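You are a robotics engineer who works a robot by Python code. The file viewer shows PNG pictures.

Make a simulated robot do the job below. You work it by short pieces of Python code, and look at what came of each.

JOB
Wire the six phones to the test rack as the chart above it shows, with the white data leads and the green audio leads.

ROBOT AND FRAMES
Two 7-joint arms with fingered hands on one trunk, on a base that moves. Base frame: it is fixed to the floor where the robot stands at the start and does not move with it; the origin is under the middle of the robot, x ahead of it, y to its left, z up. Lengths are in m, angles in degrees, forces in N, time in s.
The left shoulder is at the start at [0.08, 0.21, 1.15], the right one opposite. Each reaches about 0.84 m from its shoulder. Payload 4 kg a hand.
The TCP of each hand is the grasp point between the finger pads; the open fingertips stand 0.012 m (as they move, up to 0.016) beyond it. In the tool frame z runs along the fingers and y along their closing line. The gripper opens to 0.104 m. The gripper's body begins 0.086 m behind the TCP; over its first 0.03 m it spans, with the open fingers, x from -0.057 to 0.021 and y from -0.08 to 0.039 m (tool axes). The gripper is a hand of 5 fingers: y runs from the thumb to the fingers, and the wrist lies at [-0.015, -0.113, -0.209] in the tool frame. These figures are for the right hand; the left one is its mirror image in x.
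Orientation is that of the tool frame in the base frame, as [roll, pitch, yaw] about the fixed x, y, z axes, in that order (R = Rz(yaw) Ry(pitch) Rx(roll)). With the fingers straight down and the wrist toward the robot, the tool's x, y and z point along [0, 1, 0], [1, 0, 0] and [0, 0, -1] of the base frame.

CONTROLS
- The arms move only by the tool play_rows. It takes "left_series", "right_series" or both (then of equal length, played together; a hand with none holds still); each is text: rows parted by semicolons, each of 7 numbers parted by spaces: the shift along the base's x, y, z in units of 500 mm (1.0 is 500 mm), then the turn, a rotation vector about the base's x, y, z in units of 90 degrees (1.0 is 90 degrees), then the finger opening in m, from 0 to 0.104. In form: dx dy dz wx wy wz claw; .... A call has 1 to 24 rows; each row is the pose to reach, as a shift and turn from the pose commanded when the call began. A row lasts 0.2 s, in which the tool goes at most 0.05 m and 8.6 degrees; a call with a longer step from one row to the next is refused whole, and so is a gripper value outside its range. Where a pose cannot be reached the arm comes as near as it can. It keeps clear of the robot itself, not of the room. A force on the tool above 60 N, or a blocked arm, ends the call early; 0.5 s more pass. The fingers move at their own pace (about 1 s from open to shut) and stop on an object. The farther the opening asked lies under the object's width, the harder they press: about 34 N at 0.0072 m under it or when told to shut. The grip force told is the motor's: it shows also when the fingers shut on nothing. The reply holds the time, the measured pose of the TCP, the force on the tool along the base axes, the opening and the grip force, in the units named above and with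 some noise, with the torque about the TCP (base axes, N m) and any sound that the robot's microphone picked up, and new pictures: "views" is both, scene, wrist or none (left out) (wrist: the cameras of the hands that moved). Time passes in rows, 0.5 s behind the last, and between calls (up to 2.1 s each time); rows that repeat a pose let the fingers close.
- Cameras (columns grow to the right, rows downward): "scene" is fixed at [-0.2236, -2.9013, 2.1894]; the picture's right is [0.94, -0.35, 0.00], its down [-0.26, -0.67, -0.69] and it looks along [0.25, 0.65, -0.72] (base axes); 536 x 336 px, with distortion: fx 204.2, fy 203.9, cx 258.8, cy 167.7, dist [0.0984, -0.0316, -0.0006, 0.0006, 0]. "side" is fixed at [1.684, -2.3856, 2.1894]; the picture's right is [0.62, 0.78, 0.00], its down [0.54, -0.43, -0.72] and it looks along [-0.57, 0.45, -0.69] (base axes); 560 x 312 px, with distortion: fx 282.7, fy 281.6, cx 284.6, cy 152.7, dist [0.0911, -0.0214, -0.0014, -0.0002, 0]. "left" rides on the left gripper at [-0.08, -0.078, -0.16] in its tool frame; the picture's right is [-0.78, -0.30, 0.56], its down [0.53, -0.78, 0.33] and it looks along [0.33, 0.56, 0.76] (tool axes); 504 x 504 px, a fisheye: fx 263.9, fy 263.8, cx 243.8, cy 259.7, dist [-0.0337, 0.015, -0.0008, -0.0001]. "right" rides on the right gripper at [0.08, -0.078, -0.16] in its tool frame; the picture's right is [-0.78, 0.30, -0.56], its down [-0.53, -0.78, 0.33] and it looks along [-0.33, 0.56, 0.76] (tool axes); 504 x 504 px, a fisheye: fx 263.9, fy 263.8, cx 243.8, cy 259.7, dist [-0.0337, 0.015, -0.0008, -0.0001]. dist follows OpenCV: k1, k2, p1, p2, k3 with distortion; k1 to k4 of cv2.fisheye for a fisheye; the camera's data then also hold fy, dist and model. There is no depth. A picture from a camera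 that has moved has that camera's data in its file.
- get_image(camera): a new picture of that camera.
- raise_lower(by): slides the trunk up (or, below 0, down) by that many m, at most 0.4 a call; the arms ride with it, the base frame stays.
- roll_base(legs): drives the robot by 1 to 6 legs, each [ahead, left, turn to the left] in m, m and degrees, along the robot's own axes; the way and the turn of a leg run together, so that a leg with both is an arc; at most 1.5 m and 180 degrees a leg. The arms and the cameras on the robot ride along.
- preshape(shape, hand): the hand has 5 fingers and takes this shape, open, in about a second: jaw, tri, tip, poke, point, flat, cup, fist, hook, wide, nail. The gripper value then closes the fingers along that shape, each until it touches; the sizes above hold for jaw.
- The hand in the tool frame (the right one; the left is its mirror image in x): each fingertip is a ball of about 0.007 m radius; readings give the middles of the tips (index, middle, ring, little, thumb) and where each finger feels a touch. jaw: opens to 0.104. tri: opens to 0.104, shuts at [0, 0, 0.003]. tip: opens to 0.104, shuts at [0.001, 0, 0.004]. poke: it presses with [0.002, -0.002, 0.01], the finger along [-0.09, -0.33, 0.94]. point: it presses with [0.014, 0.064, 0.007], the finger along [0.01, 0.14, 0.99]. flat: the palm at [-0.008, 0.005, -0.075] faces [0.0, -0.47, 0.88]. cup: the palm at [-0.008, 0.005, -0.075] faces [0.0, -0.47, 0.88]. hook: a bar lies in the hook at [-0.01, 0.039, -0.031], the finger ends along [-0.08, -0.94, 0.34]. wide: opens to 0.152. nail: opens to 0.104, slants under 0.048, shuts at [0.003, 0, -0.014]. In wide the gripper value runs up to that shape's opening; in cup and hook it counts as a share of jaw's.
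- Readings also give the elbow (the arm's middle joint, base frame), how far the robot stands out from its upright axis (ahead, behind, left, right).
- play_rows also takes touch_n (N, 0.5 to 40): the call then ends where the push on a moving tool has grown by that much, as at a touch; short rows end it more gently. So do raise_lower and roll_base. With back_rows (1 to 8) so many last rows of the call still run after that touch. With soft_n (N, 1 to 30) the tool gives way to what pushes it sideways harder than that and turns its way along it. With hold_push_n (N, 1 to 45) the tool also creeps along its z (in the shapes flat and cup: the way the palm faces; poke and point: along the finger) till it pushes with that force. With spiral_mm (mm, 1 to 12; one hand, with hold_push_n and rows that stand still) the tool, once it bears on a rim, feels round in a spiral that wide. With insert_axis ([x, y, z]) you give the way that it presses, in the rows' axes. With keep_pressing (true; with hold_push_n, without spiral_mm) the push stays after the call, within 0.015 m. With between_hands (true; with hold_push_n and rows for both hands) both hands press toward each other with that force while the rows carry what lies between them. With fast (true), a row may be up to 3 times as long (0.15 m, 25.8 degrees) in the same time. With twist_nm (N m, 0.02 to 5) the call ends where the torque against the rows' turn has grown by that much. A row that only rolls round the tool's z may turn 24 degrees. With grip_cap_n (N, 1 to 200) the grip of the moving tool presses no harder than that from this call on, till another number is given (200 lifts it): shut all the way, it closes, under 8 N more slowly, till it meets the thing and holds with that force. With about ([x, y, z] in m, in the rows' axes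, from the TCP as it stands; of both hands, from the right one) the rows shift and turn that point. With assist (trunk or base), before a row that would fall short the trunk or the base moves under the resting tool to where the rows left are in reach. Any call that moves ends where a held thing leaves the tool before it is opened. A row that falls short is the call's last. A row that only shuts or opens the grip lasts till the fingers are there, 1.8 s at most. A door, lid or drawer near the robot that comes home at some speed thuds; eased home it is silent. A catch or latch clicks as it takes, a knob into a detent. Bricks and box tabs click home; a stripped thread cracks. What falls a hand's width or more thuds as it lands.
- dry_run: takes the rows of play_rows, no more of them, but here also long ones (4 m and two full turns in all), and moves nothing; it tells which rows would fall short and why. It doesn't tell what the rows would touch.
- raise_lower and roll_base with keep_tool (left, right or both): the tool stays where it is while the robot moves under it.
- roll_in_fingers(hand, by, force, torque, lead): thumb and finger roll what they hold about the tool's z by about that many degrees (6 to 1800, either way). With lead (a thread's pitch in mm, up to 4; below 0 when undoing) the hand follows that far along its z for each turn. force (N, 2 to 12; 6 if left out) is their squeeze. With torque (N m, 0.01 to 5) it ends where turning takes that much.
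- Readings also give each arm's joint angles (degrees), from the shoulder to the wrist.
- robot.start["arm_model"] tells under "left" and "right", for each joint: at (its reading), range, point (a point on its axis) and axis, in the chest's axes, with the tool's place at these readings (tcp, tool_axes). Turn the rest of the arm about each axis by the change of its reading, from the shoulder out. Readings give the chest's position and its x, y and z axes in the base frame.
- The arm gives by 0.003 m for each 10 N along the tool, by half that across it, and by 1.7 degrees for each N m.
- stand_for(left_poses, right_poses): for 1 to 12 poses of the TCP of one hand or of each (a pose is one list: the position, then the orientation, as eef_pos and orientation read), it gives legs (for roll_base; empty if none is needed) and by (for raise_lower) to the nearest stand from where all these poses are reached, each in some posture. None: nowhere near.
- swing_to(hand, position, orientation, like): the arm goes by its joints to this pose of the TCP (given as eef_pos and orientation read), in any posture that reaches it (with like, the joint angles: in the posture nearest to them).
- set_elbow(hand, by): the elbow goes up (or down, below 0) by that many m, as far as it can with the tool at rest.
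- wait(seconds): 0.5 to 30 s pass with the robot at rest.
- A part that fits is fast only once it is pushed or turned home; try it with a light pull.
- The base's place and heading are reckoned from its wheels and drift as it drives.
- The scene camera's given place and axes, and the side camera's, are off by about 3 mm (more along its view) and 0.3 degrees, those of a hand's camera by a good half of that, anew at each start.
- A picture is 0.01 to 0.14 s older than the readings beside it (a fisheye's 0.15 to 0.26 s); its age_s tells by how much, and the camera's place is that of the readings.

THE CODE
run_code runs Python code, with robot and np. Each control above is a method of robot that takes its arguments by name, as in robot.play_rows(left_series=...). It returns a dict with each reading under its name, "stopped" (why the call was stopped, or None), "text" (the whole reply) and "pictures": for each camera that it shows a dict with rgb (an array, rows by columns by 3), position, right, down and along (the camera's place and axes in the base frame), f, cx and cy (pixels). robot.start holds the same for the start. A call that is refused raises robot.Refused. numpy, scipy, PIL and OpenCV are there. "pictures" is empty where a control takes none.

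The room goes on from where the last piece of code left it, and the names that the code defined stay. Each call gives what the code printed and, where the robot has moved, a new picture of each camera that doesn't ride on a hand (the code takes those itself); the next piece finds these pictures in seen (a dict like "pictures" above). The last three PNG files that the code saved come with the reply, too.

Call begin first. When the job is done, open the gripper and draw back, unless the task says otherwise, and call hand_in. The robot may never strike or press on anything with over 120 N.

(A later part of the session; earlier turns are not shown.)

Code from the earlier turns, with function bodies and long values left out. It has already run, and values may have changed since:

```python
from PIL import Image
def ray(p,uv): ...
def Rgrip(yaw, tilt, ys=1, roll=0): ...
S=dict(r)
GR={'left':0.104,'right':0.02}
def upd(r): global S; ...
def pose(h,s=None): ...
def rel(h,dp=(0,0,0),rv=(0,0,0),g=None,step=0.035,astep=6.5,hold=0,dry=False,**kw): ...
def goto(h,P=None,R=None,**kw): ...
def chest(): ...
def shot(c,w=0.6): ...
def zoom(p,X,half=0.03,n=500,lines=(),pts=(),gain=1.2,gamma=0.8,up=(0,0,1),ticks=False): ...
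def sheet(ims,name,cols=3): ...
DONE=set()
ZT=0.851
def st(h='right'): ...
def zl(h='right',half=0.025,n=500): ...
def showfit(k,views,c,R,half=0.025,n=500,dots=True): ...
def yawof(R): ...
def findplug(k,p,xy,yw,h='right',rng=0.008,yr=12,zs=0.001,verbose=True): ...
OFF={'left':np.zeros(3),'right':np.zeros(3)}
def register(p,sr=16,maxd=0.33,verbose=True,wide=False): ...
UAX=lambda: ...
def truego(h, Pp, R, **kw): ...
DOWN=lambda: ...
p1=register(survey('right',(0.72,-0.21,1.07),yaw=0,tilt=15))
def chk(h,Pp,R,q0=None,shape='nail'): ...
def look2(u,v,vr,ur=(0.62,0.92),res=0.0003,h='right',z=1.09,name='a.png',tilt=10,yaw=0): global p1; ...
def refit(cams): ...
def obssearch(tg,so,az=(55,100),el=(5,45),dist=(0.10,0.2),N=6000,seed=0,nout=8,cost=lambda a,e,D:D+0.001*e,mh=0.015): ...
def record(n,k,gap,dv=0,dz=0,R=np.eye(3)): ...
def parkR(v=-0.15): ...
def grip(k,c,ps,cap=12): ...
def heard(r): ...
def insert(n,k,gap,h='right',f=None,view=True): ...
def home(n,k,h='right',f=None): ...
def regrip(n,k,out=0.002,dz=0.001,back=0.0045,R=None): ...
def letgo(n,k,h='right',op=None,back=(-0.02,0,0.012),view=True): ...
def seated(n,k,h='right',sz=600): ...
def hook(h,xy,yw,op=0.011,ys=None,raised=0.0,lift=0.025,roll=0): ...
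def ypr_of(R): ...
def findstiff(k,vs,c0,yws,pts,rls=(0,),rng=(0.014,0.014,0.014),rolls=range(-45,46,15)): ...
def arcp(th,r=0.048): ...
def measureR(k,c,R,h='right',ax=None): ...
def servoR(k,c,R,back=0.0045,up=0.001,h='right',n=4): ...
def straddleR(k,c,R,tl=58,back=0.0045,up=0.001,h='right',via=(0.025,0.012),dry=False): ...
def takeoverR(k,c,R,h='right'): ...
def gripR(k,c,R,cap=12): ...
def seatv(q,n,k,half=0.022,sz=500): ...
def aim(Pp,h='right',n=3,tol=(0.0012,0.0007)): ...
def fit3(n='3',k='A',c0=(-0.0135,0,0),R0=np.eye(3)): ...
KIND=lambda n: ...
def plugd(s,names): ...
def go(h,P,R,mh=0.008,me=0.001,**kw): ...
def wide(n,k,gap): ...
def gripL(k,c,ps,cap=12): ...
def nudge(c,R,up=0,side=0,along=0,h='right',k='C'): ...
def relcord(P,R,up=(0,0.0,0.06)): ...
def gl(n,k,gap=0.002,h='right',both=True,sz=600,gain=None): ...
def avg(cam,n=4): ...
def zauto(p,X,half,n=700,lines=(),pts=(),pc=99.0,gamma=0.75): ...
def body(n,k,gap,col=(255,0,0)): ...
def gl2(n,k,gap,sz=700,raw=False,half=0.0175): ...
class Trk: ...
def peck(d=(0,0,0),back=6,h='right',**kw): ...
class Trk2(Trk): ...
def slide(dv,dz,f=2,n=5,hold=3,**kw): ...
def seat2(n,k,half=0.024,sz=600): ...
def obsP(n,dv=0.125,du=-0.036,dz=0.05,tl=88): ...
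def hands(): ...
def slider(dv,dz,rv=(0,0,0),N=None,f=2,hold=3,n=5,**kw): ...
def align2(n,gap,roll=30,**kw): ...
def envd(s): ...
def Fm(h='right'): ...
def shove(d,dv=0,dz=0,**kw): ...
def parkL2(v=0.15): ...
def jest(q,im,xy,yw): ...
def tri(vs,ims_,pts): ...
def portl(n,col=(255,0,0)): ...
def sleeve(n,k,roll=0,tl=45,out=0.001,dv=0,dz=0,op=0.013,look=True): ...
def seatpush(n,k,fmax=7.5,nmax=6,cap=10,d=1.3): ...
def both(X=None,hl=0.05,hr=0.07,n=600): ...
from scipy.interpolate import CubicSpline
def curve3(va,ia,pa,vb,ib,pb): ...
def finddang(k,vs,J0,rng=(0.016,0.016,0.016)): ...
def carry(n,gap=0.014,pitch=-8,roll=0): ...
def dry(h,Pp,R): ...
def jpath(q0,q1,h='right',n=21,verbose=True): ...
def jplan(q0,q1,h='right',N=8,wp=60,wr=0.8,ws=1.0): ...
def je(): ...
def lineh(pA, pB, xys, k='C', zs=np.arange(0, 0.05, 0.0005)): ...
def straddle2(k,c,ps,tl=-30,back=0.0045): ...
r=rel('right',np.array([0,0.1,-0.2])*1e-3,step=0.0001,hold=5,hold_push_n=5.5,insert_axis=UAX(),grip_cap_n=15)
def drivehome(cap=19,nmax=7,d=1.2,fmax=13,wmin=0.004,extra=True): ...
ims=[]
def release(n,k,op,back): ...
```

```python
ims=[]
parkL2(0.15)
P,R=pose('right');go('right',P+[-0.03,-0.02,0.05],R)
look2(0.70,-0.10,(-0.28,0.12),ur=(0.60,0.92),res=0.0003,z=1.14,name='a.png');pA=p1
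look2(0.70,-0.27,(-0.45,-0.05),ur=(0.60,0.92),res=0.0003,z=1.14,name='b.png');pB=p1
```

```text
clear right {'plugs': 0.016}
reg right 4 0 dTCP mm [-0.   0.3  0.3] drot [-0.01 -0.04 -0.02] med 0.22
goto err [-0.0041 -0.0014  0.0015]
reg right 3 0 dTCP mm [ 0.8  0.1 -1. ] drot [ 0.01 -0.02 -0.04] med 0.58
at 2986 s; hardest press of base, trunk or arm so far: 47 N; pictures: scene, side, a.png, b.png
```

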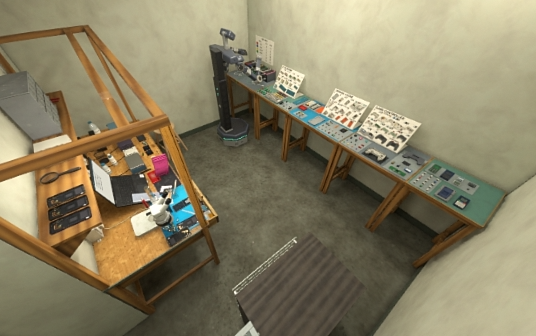

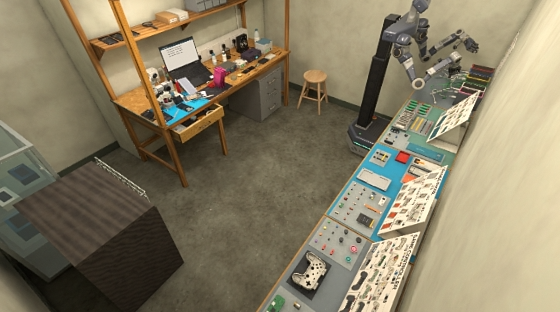

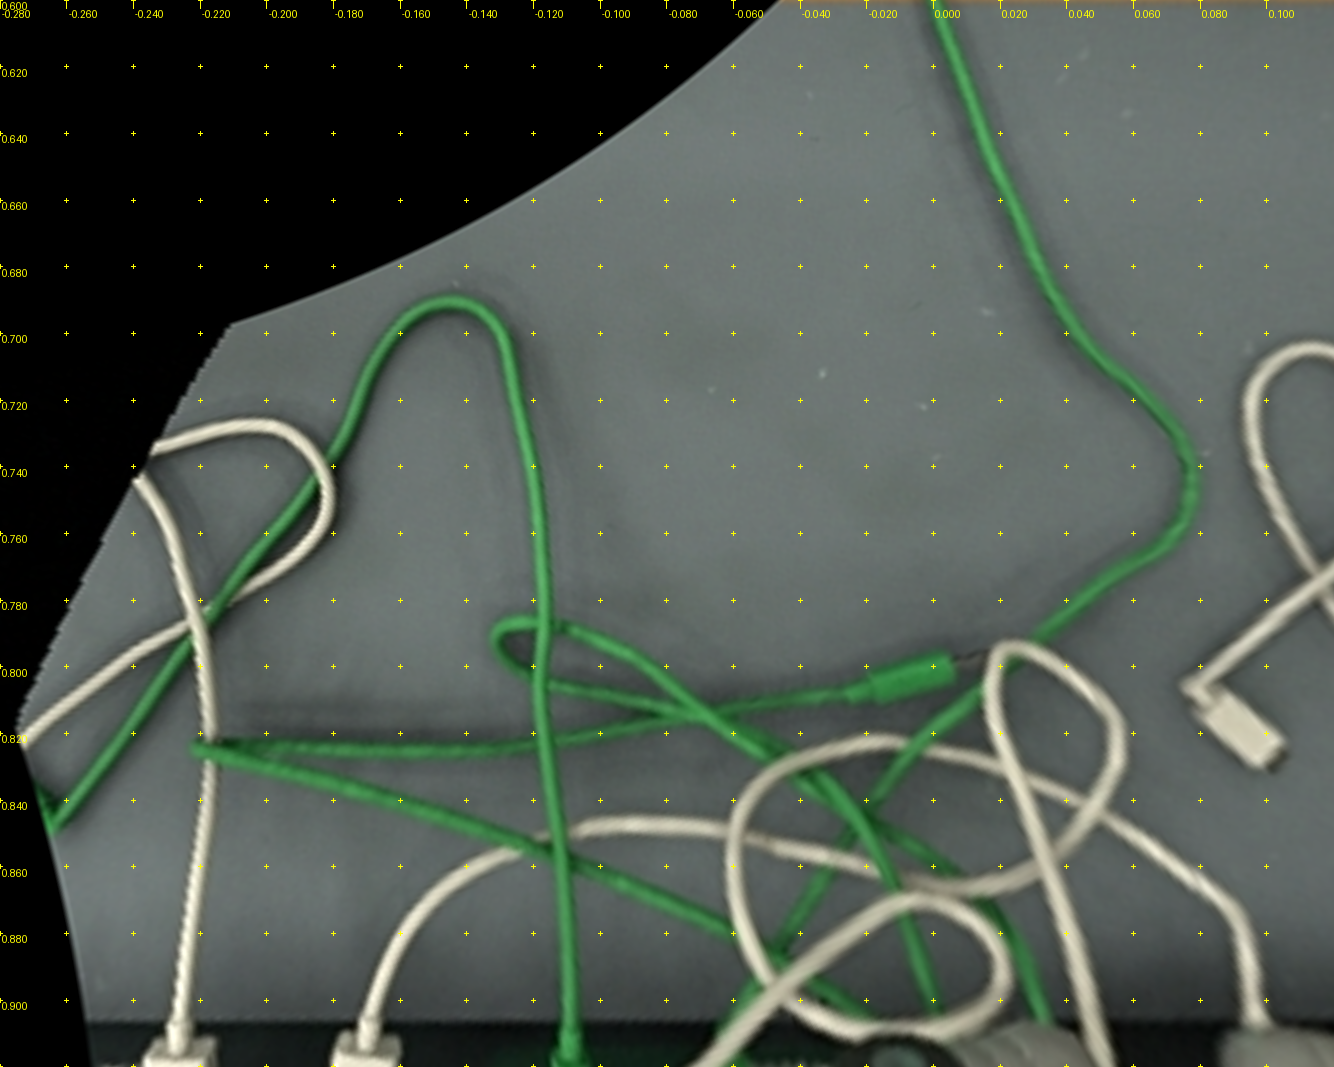

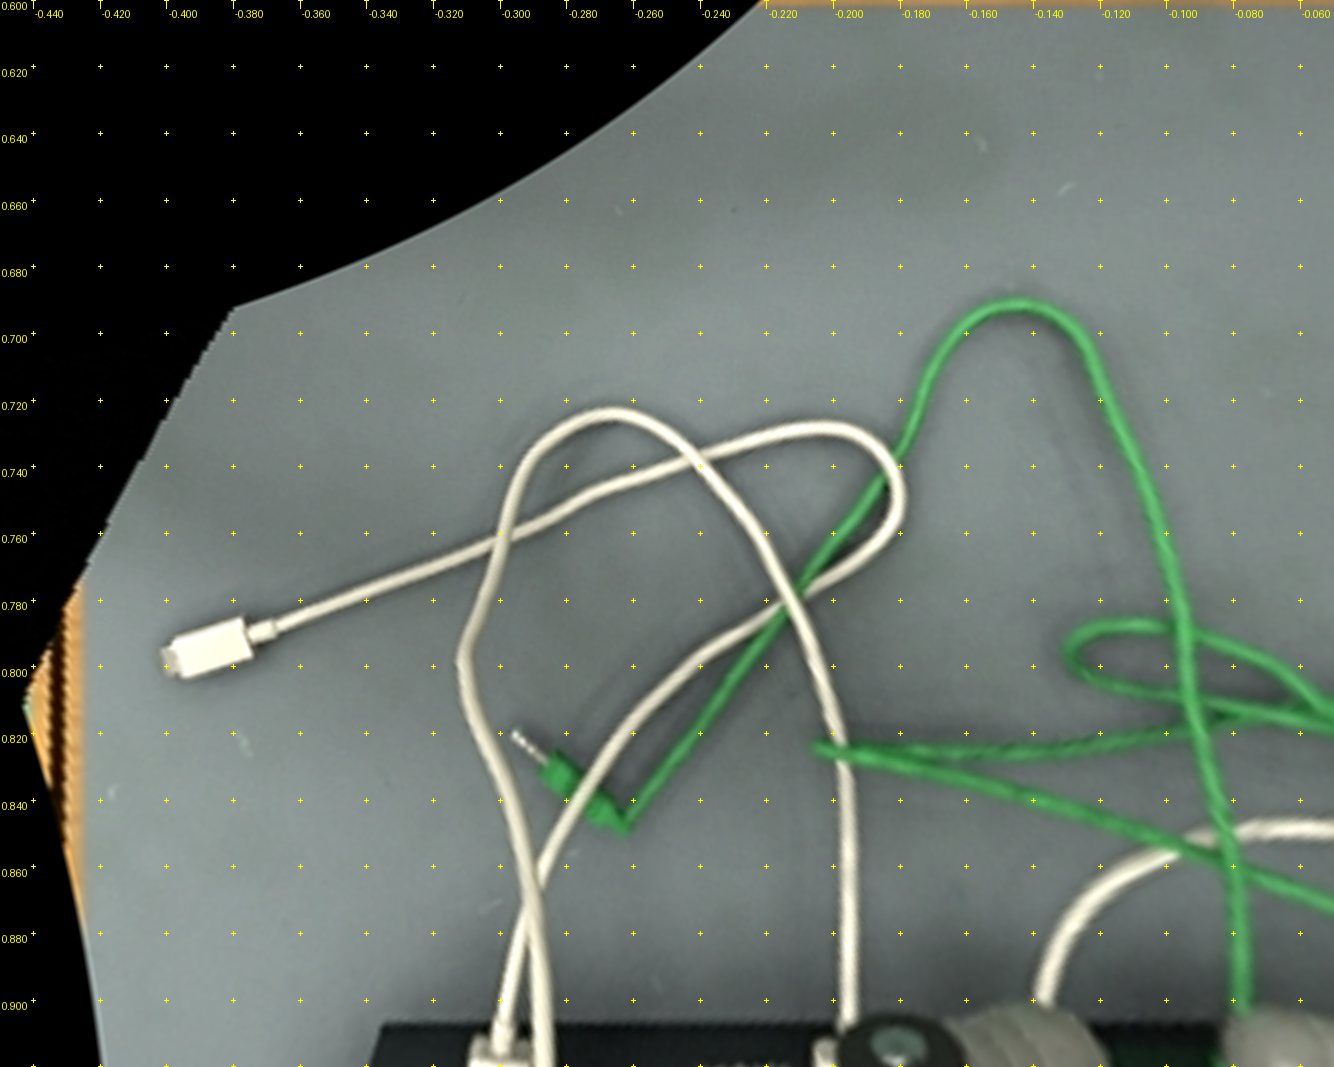

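```python
ims=[]
truego('right',(0.76,-0.09,0.985),Rgrip(0,52,1),hold=1);pC=register(shot('right'),verbose=False);print(pC['ok'],pC['position'])
ims.append(zoom(pC,(0.81,-0.04,0.89),0.10,900,pts=[(0.803,-0.006,0.8555)]))
truego('right',(0.78,0.06,1.0),Rgrip(0,40,1),hold=1);pD=register(shot('right'),verbose=False);print(pD['ok'],pD['position'])
ims.append(zoom(pD,(0.81,-0.03,0.89),0.10,900,pts=[(0.803,-0.006,0.8555)]))
sheet(ims,'a.png',2)
```

```text
True [ 0.5971 -0.1679  1.0163]
True [ 0.6264 -0.0177  1.0634]
at 2991 s; hardest press of base, trunk or arm so far: 47 N; pictures: scene, side, a.png
```

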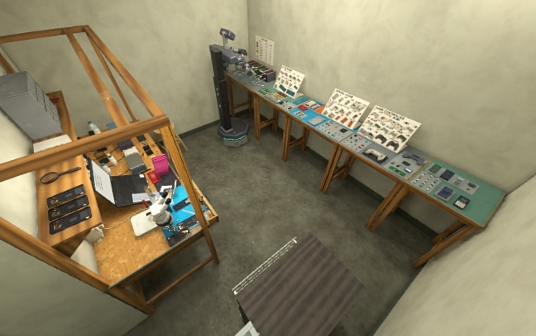

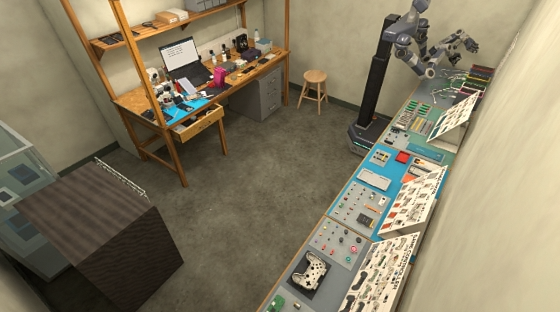

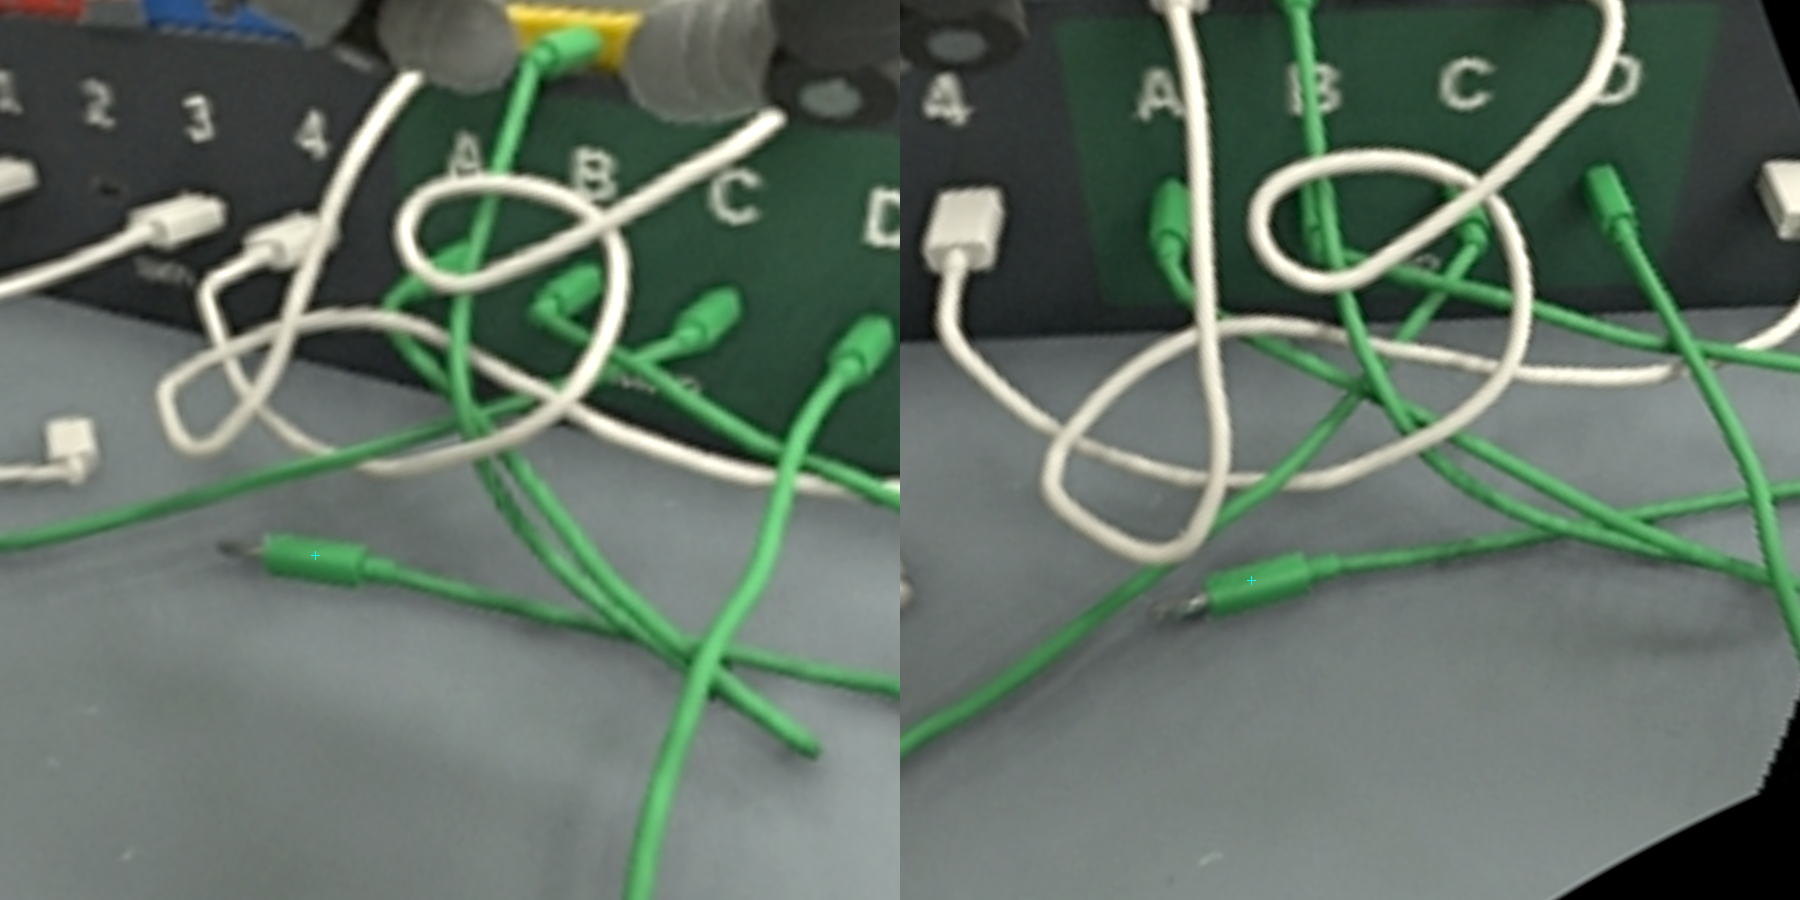

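```python
def curveA(pA,xys,vb,ib,pb):
    pb=np.array(pb,float);t=np.r_[0,np.cumsum(np.linalg.norm(np.diff(pb,axis=0),axis=1))];B=CubicSpline(t,pb)(np.linspace(0,t[-1],300))
    oa,ob=np.array(pA['position']),np.array(vb['position']);DB=np.array([ray(vb,np.array(ib.inv(*x),float)) for x in B]);out=[]
    for xy in xys:
        d=np.array([xy[0],xy[1],ZT+0.003])-oa;d/=np.linalg.norm(d);n=np.cross(ob-oa,d);n/=np.linalg.norm(n);i=np.abs(DB@n).argmin()
        A=np.c_[d,-DB[i]];s=np.linalg.lstsq(A,ob-oa,rcond=None)[0];out.append(oa+s[0]*d)
    return np.array(out)
W3c=curveA(pA,[(0.835,0.03),(0.827,0.005),(0.823,-0.02),(0.83,-0.045),(0.85,-0.06),(0.88,-0.058)],pD,ims[1],[(60,340),(160,440),(300,480),(430,482),(540,435),(610,370),(625,280),(590,190)])
G2c=curveA(pA,[(0.775,0.052),(0.795,0.027),(0.815,0.004),(0.84,-0.017),(0.87,-0.038)],pD,ims[1],[(10,745),(130,670),(260,570),(380,475),(470,385),(570,250)])
G1a=curveA(pA,[(0.86,-0.013),(0.84,-0.025),(0.825,-0.048),(0.81,-0.075)],pD,ims[1],[(430,240),(460,340),(500,430),(580,495),(680,535),(850,578)])
W4c=curveA(pA,[(0.86,0.032),(0.82,0.019),(0.796,0.025),(0.815,0.055)],pD,ims[1],[(300,150),(312,350),(320,470),(270,552),(190,525),(150,470),(200,390)])
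for n_,c_ in (('W3',W3c),('G2',G2c),('G1',G1a),('W4',W4c)): print(n_);print(c_.round(3))
```

```text
W3
[[ 0.827  0.022  0.872]
 [ 0.819 -0.002  0.872]
 [ 0.775 -0.052  0.97 ]
 [ 0.792 -0.061  0.94 ]
 [ 0.842 -0.062  0.869]
 [ 0.944 -0.043  0.751]]
G2
[[ 0.776  0.054  0.851]
 [ 0.792  0.022  0.865]
 [ 0.807 -0.004  0.875]
 [ 0.832 -0.022  0.872]
 [ 0.863 -0.041  0.866]]
G1
[[ 0.826 -0.032  0.916]
 [ 0.818 -0.037  0.9  ]
 [ 0.815 -0.052  0.877]
 [ 0.805 -0.076  0.868]]
W4
[[ 0.891  0.058  0.797]
 [ 0.798 -0.004  0.909]
 [ 0.774 -0.005  0.923]
 [ 0.772 -0.004  0.963]]
at 2991 s; hardest press of base, trunk or arm so far: 47 N; pictures: none, as the robot has not moved
```

```python
ims=[]
truego('right',(0.72,-0.05,0.99),Rgrip(-85,0,1,12))
upd(robot.preshape(shape='point',hand='right'));GR['right']=S['right_grip_width'];print(S['right_fingertips'],S['right_grip_width'])
FTIP=np.array(S['right_fingertips'][0])
Rf=Rgrip(-85,0,1,12)
def tipgo(X,R=None,**kw):
    R=Rf if R is None else R;return goto('right',np.array(X)-R@FTIP-OFF['right'],R,**kw)
tipgo((0.755,-0.025,0.93));tipgo((0.76,-0.022,0.873),step=0.012,hold=1);st()
p=register(shot('right'),verbose=False);print(p['ok'],p['tool'][0]+p['tool'][1]@FTIP)
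ims.append(zoom(p,(0.79,-0.02,0.87),0.07,700,pts=[(0.803,-0.006,0.8555),p['tool'][0]+p['tool'][1]@FTIP]))
q=register(shot('left'),verbose=False);ims.append(zoom(q,(0.80,-0.02,0.88),0.08,700,pts=[(0.803,-0.006,0.8555)]))
sheet(ims,'a.png',2)
```

```text
[[0.0137, 0.0683, -0.0027], [-0.0103, -0.0078, -0.0516], [-0.0251, -0.0099, -0.0582], [-0.0375, -0.0108, -0.0606], [0.0181, 0.0337, -0.027]] 0.0
  p [ 0.6968 -0.0407  0.8542] F [-0.2 -0.7  0.3] w 0.0 gf 0.1 tips [0.0136, 0.0633, 0.0] [0.0184, 0.0315, -0.0267] touch None
False [ 0.7613 -0.0212  0.8714]
at 3000 s; hardest press of base, trunk or arm so far: 47 N; pictures: scene, side, a.png
```

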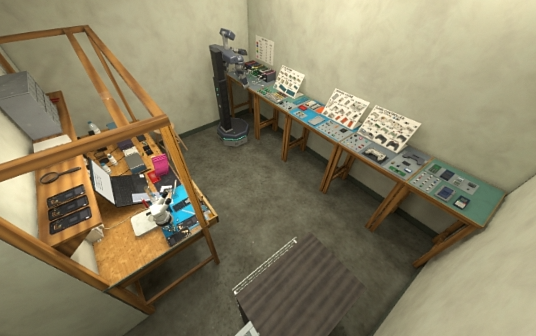

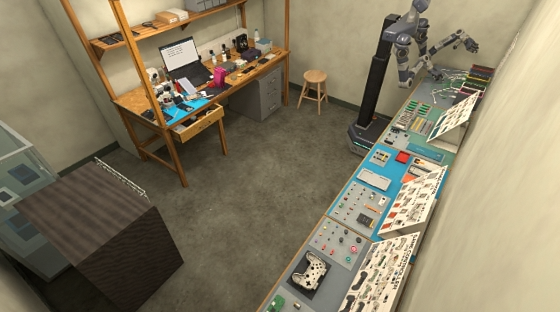

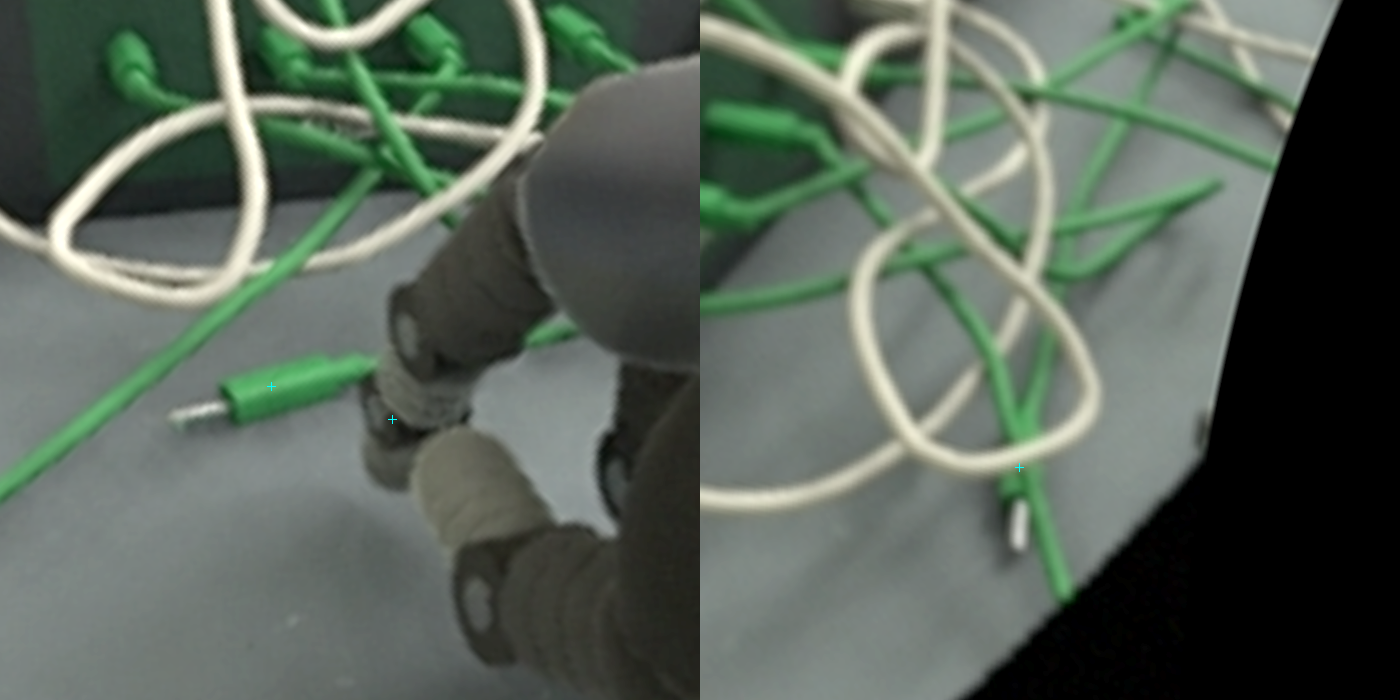

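```python
ims=[]
FTIP=np.array([0.0137,0.0635,0.0])
tipgo((0.8195,-0.0175,0.8705),step=0.006,hold=1);st()
r=rel('right',[0,0,-0.016],step=0.002,touch_n=2);st()
p=register(shot('right'),verbose=False);print(p['ok'],p['tool'][0]+p['tool'][1]@FTIP);ims.append(zoom(p,(0.80,-0.02,0.87),0.06,600))
q=shot('left');ims.append(zoom(q,(0.81,-0.02,0.88),0.07,600))
sheet(ims,'a.png',2)
```

```text
p [ 0.7605 -0.0377  0.8591] F [-0.5  0.1  0.7] w 0.0 gf 0.0 tips [0.0144, 0.0621, -0.0006] [0.0184, 0.0315, -0.0267] touch None
  p [ 0.7597 -0.0377  0.843 ] F [-0.6 -0.   1. ] w 0.0 gf 0.0 tips [0.0146, 0.0633, -0.0004] [0.0184, 0.0315, -0.0267] touch [[0.0129, 0.0623, 0.0062], None, None, None, None]
True [ 0.8208 -0.0182  0.8561]
at 3005 s; hardest press of base, trunk or arm so far: 47 N; pictures: scene, side, a.png
```

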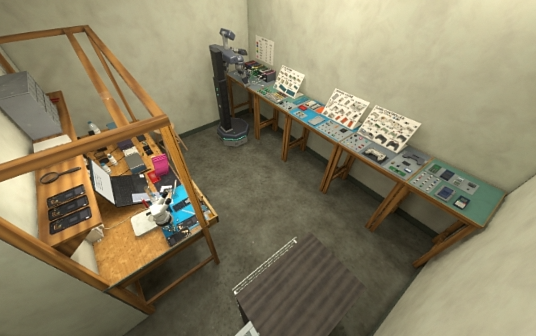

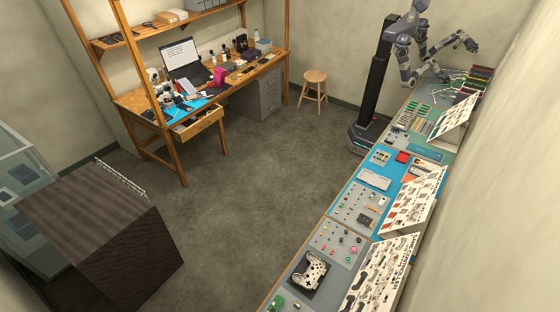

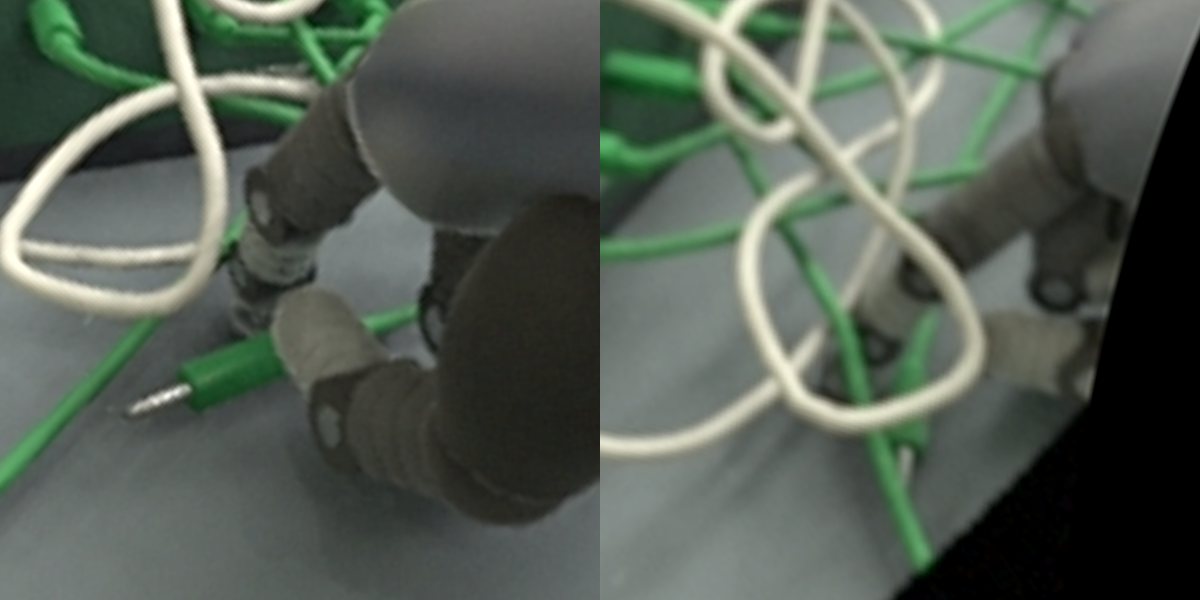

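```python
ims=[]
for d in ([-0.04,-0.005,0],[-0.045,-0.02,0]):
    rel('right',d,step=0.004,hold=1,hold_push_n=1,insert_axis=DOWN());st()
    p=shot('right');ims.append(zoom(p,p['tool'][0]+p['tool'][1]@FTIP,0.07,600))
sheet(ims,'a.png',2)
```

```text
p [ 0.7191 -0.041   0.8429] F [1.  0.  1.9] w 0.0 gf 0.1 tips [0.0146, 0.0633, -0.0004] [0.0184, 0.0315, -0.0267] touch [[0.0138, 0.0608, 0.0048], None, None, None, None]
  p [ 0.6745 -0.0624  0.8435] F [-0.1 -0.5  1.6] w 0.0959 gf 0.0 tips [0.0134, 0.0614, -0.0003] [0.0184, 0.0315, -0.0267] touch [[0.0137, 0.0601, 0.0053], None, None, None, None]
at 3012 s; hardest press of base, trunk or arm so far: 47 N; pictures: scene, side, a.png
```

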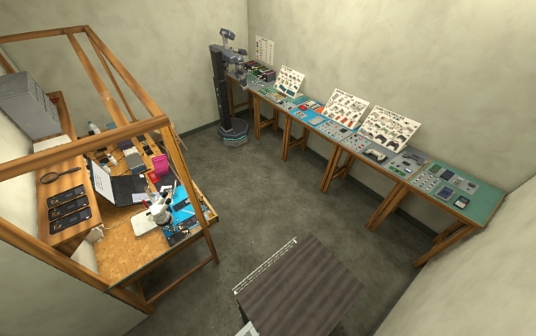

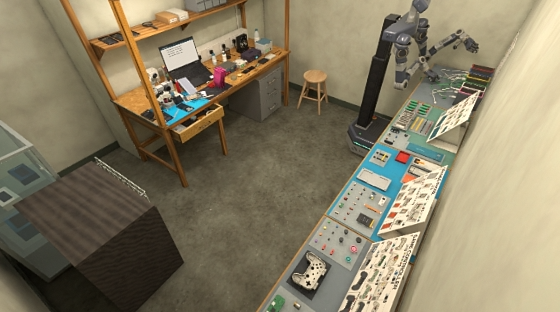

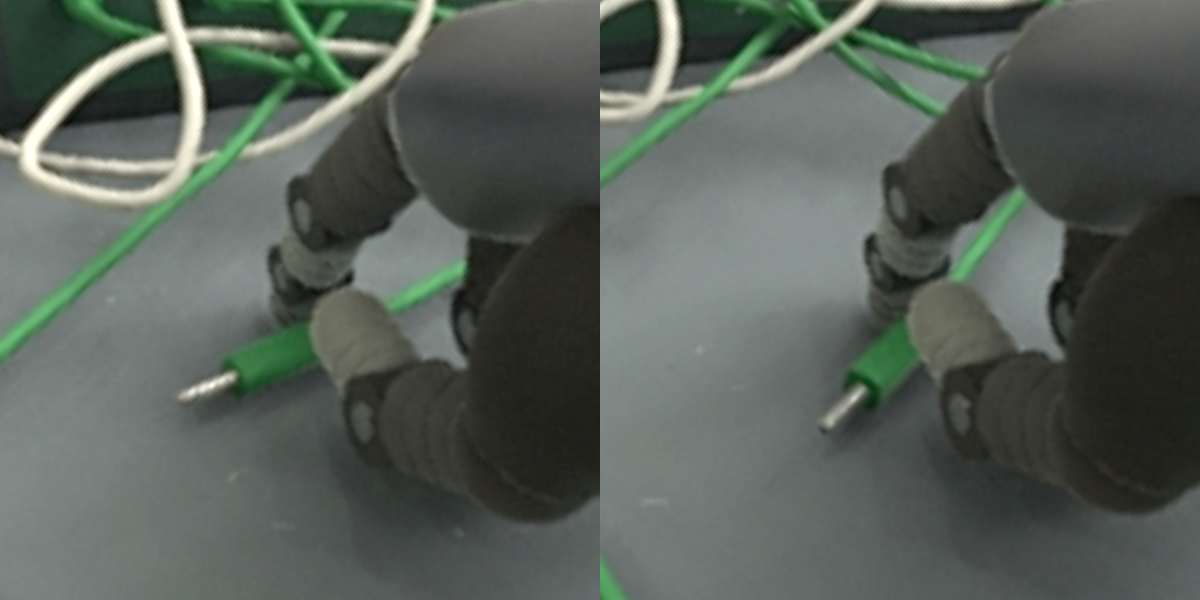

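```python
import inspect
names=[k for k,v in globals().items() if inspect.isfunction(v) and v.__module__ in ('__main__',None,__name__)]
st()
rel('right',[0,0,0.06],step=0.01); st()
rel('right',[0,0,0.04],step=0.02)
upd(robot.preshape(shape='nail',hand='right')); GR['right']=0.03
rel('right',g=0.03,hold=2)
look2(0.70,-0.08,(-0.34,0.16),ur=(0.56,0.92),res=0.0004,z=1.13)
```

```text
  p [ 0.6746 -0.0625  0.8434] F [ 0.2 -0.4  0.6] w 0.0959 gf 0.1 tips [0.0134, 0.0614, -0.0003] [0.0184, 0.0315, -0.0267] touch [[0.0139, 0.0608, 0.005], None, None, None, None]
  p [ 0.6755 -0.0633  0.9033] F [ 0.5 -0.5  0.3] w 0.0959 gf 0.2 tips [0.013, 0.0625, 0.0001] [0.0184, 0.0315, -0.0267] touch None
reg right 4 0 dTCP mm [-0.   0.1 -0.1] drot [-0.03 -0.01  0.01] med 0.2
at 3022 s; hardest press of base, trunk or arm so far: 47 N; pictures: scene, side, a.png
```

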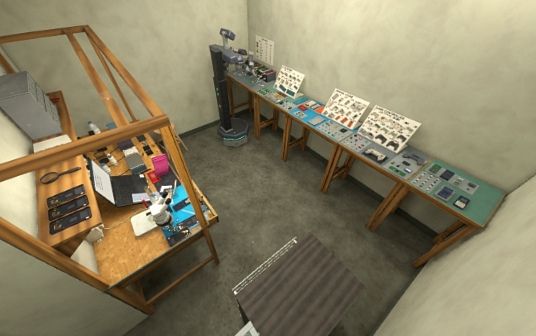

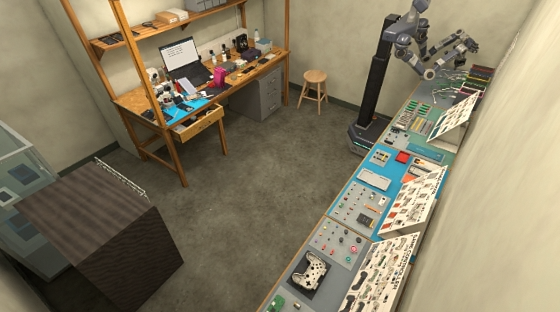

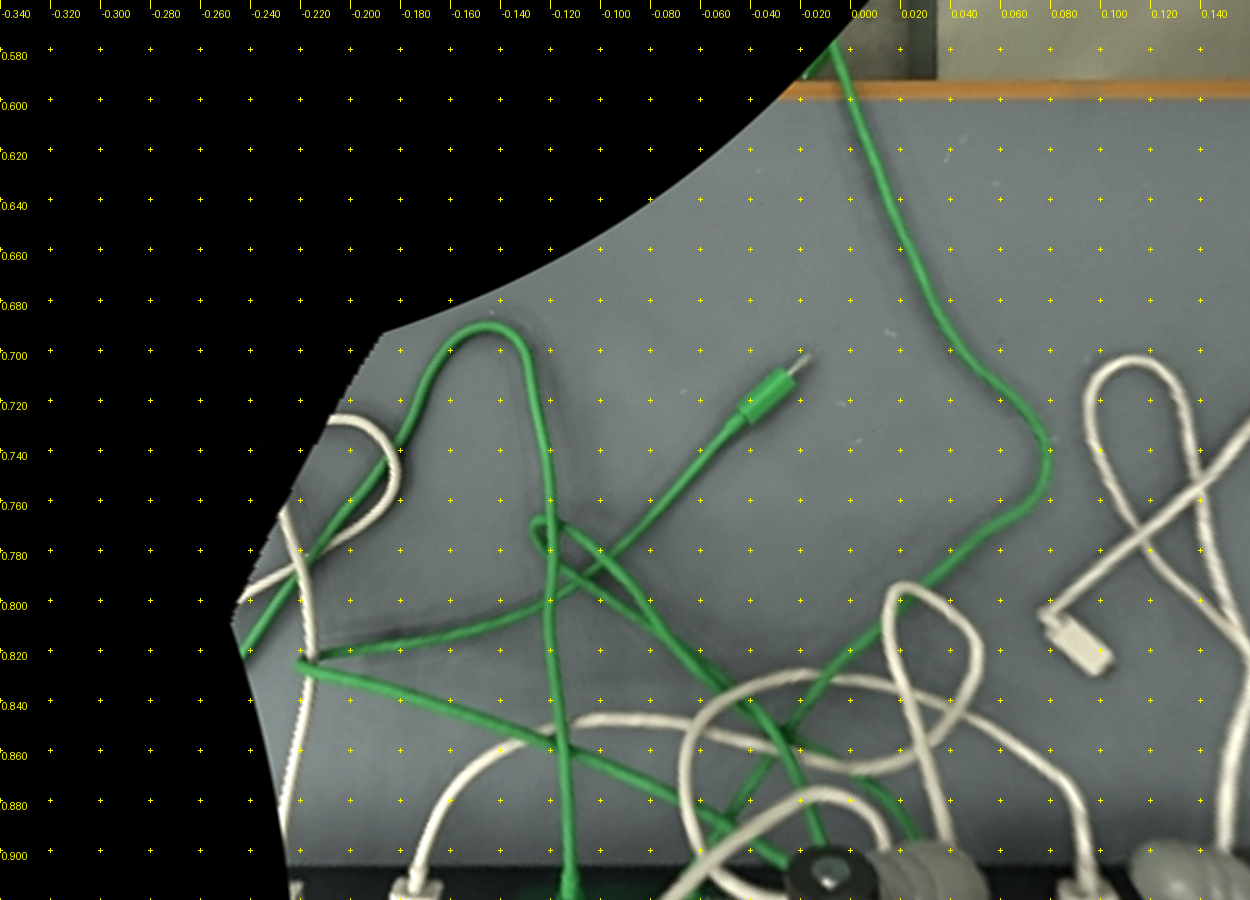

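```python
ims=[]
c,Rp=findplug('J',p1,(0.718,-0.033),135,'right',rng=0.008,yr=12,zs=0.0005);ims+=showfit('J',[p1],c,Rp);print(c,yawof(Rp))
cJ,yJ=c.copy(),yawof(Rp)
for h,ys,yws in (('left',-1,(135,110,80,45,10)),('right',1,(-45,-80,-110,-135,-160))):
    q0=np.array(S[h+'_joint angles'],float)
    for y in yws:
        s,q0=chk(h,[0.72,-0.035,ZT+0.006],Rgrip(y,0,ys),q0)
for y in (30,45,60,75,90):
    chk('right',[0.76,-0.06,ZT+0.006],Rgrip(y,0,1),np.array(S['right_joint angles'],float))
print(chest()); sheet(ims,'a.png')
```

```text
fit J c [ 0.7185 -0.0345  0.8555] ypr [131.7   1.5   0. ] score 23.4 inl 53 / 71
[ 0.7185 -0.0345  0.8555] 131.71924381718412
left e 0.0 m 31.9 [ 72. -32. -79. 115. -57. -78.  41.] elb [ 0.34 -0.13  0.95] {'table': -0.003}
left e 0.0 m 25.3 [ 53. -20. -61. 122. -32. -76.  20.] elb [ 0.33 -0.06  0.93] {'table': -0.003}
left e 0.0 m 23.7 [ 43. -14. -40. 123.   0. -77. -15.] elb [ 0.34 -0.03  0.92] {'table': -0.003}
left e 0.0 m 23.6 [ 40.  -1. -29. 116.  29. -91. -48.] elb [0.39 0.01 0.91] {'table': -0.003}
left e 0.0 m 17.5 [ 64.  22. -63. 103.  56. -97. -64.] elb [0.45 0.12 0.92] {'table': -0.003}
right e 0.0 m 41.0 [-19.  28. -42.  89.   8. -74.  17.] elb [ 0.53 -0.38  0.93] {'table': -0.003}
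right e 0.0 m 26.7 [-37.  29. -32.  85. -16. -88.  54.] elb [ 0.52 -0.33  0.94] {'table': -0.003}
right e 0.0 m 15.5 [ -61.   35.   -4.   72.  -35. -100.   76.] elb [ 0.49 -0.27  0.95] {'table': -0.003}
right e 0.0 m 14.2 [ -79.   47.   32.   56.  -60. -101.   91.] elb [ 0.44 -0.19  0.99] {'table': -0.003}
right e 0.0 m 15.4 [ -80.   65.   66.   38.  -90. -100.  114.] elb [ 0.44 -0.13  1.07] {'table': -0.003}
right e 0.0 m 34.3 [-10.  55. -54.  54.  77. -81. -73.] elb [ 0.65 -0.38  1.02] {'table': -0.003, 'plugs': 0.038}
right e 0.0 m 28.4 [-15.  61. -57.  42.  84. -87. -89.] elb [ 0.66 -0.36  1.05] {'table': -0.003, 'plugs': 0.027}
right e 0.0 m 21.5 [ -22.   66.  -57.   29.   86.  -94. -106.] elb [ 0.67 -0.32  1.07] {'rack': 0.038, 'table': -0.003, 'plugs': 0.02}
right e 0.0 m 11.3 [ -31.   71.  -53.   13.   81. -100. -125.] elb [ 0.66 -0.28  1.1 ] {'rack': 0.035, 'table': -0.003, 'plugs': 0.021}
right e 0.0825 m 3.0 [ -42.   77.  -50.    5.   72. -104. -145.] elb [ 0.64 -0.22  1.13] {'rack': 0.037, 'table': -0.003, 'plugs': 0.019}
(array([ 0.3357, -0.1892,  1.2064]), array([[ 0.9998,  0.0222,  0.0026],
       [-0.0222,  0.9998,  0.0014],
       [-0.0026, -0.0015,  1.    ]]))
at 3022 s; hardest press of base, trunk or arm so far: 47 N; pictures: a.png
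```

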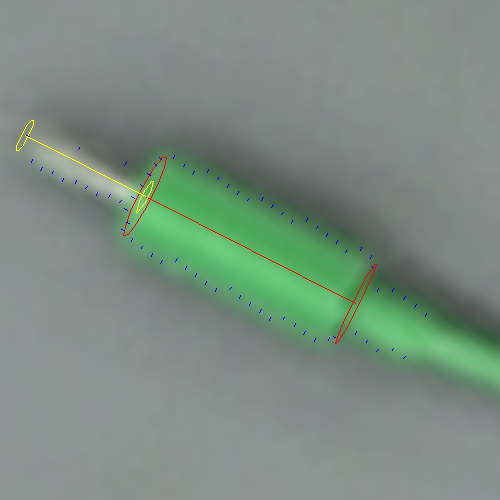

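```python
ims=[]
truego('right',[cJ[0],cJ[1],ZT+0.05],Rgrip(yJ-180,0,1),g=0.018,hold=1);je()
for y in (-100,-120,-135,-145): dry('right',[0.755,-0.03,ZT+0.015],Rgrip(y,0,1))
p2=register(shot('right'),verbose=False);print(p2['ok'],OFF['right'],p2['position'])
c,Rp=findplug('J',p2,cJ[:2],yJ,'right',rng=0.005,yr=8,zs=0.0005);ims+=showfit('J',[p2],c,Rp)
ims.append(Image.fromarray(p2['rgb']).resize((500,500)));ims.append(Image.fromarray(p1['rgb']).resize((500,500)))
sheet(ims,'a.png')
```

```text
q [-23.  31. -38.  94.   7. -83.  21.] elb [ 0.54  -0.363  0.94 ] w 0.0188 0.0
[0.755, -0.03, 0.866] every row is in reach {'table': 0.005}
[0.755, -0.03, 0.866] every row is in reach {'table': 0.005}
[0.755, -0.03, 0.866] every row is in reach {'table': 0.005}
[0.755, -0.03, 0.866] every row is in reach {'table': 0.005}
False [0.     0.0003 0.    ] [ 0.6093 -0.0298  1.0463]
fit J c [ 0.7188 -0.0353  0.8556] ypr [129.9   1.2  -0. ] score 22.3 inl 33 / 58
at 3025 s; hardest press of base, trunk or arm so far: 47 N; pictures: scene, side, a.png
```

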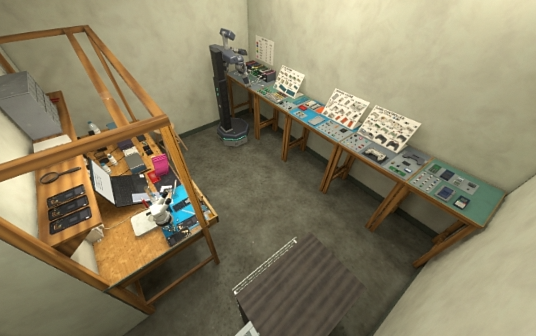

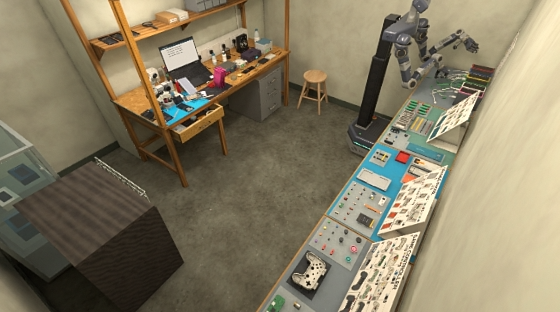

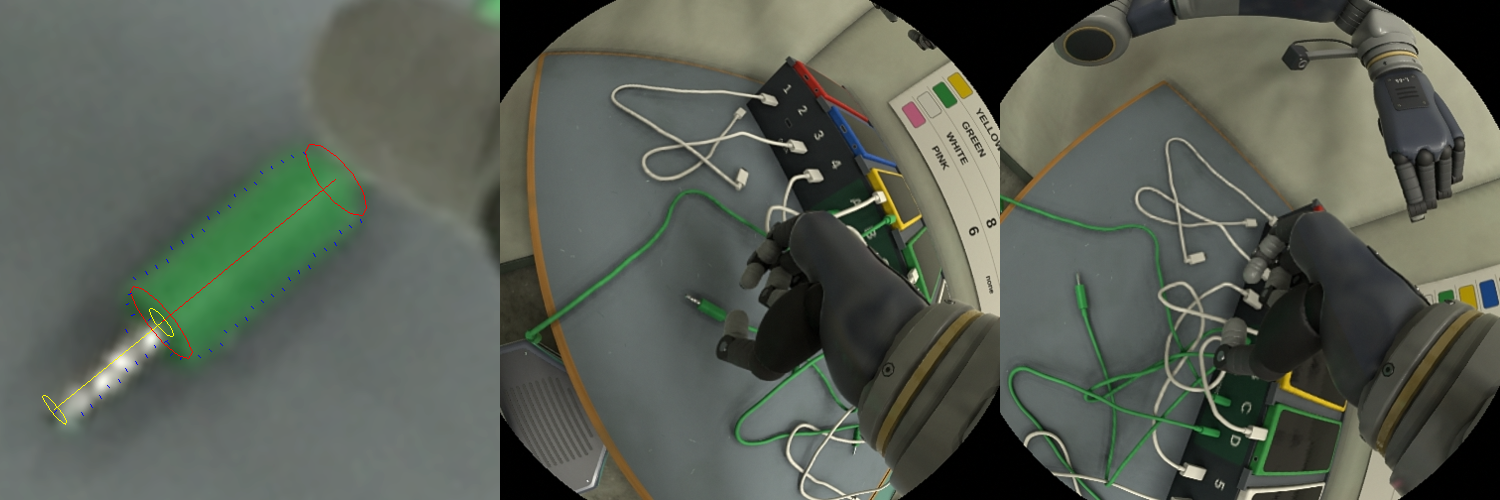

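```python
ims=[]
hook('right',c[:2]+np.array([0.001,-0.001]),yawof(Rp)-180,op=0.018,lift=0.008);st();je()
sheet(ims,'a.png')
```

```text
clear right {'table': 0.012}
  hook err mm [-2.6 -0.1  0. ] False
  hook err mm [ 1.8 -1.   0. ] False
  p [ 0.7222 -0.0368  0.8446] F [-0.2  0.8  2.4] w 0.0184 gf 0.1 tips [0.0033, 0.0155, -0.0138] [0.002, -0.0171, -0.0153] touch [[0.0055, 0.0132, -0.0067], None, None, None, None]
  p [ 0.722  -0.0369  0.8424] F [ 1.2 -0.2  2.9] w 0.0054 gf 6.0 tips [0.0038, 0.0084, -0.014] [0.0032, -0.0123, -0.0166] touch [[0.0047, 0.0055, -0.0105], None, None, None, [0.0035, -0.006, -0.0134]]
  p [ 0.7213 -0.0375  0.8496] F [ 0.1 -0.2 -0.5] w 0.0041 gf 6.0 tips [0.0038, 0.0084, -0.014] [0.0032, -0.0123, -0.0166] touch [[0.0041, 0.0037, -0.0133], None, None, None, [0.0035, -0.0058, -0.014]]
  q [-22.  27. -39.  91.   4. -77.  23.] elb [ 0.526 -0.373  0.931] w 0.0041 6.0
at 3035 s; hardest press of base, trunk or arm so far: 47 N; pictures: scene, side, a.png
```

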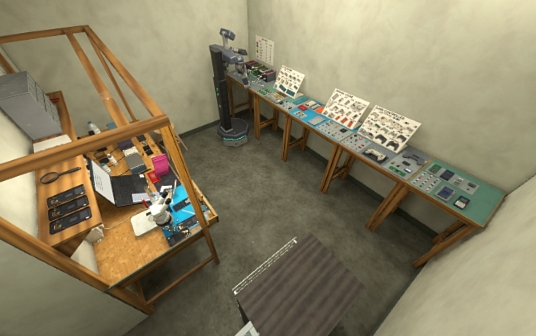

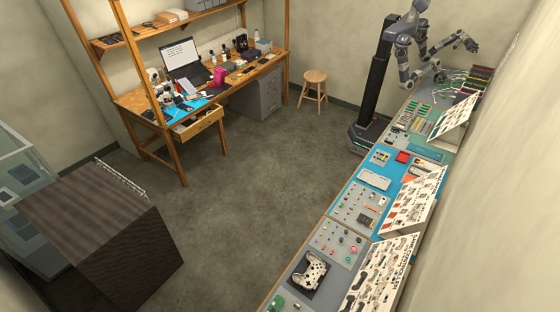

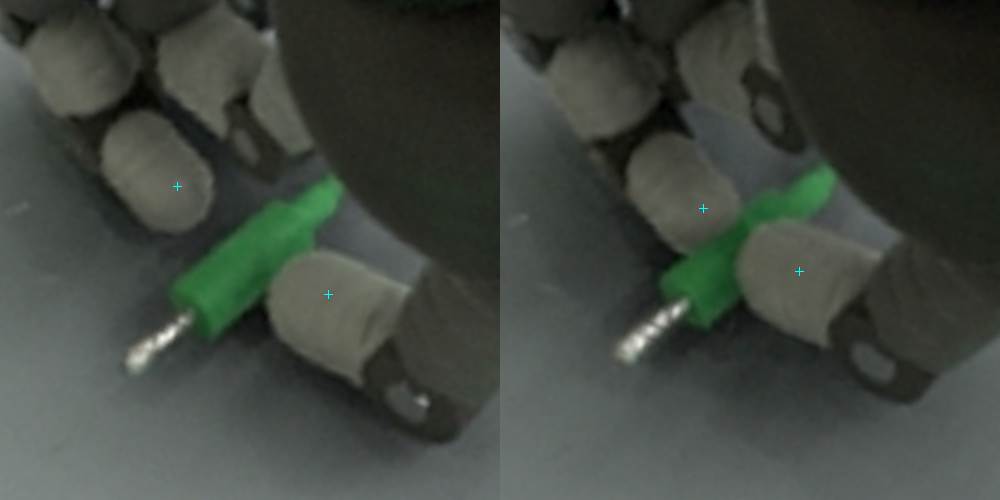

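```python
ims=[]
truego('right',[0.74,-0.045,ZT+0.015],Rgrip(-95,0,1),step=0.01,astep=5,hold=1);st();zl('right',0.05)
truego('right',[0.755,-0.04,ZT+0.015],Rgrip(-142,0,1),step=0.01,astep=5,hold=1);st();je();q=zl('right',0.05)
ims.append(Image.fromarray(q['rgb']).resize((500,500)))
sheet(ims,'a.png')
```

```text
clear right {'table': 0.004}
  p [ 0.7401 -0.0467  0.8518] F [-0.4 -0.3 -0.5] w 0.0041 gf 6.5 tips [0.0038, 0.0084, -0.014] [0.0032, -0.0123, -0.0166] touch [[0.0032, 0.0031, -0.0133], None, None, None, [0.0028, -0.0062, -0.0135]]
  clear right {'table': 0.005}
  p [ 0.7543 -0.0443  0.8523] F [-0.1 -0.6 -0.8] w 0.0042 gf 5.3 tips [0.0043, 0.0074, -0.0137] [0.0017, -0.0116, -0.0152] touch [[0.0016, 0.0028, -0.0115], None, None, None, [0.0027, -0.0054, -0.0128]]
  q [ -52.   51.  -20.   50.  -19. -112.  108.] elb [ 0.555 -0.237  1.002] w 0.0042 5.3
at 3040 s; hardest press of base, trunk or arm so far: 47 N; pictures: scene, side, a.png
```

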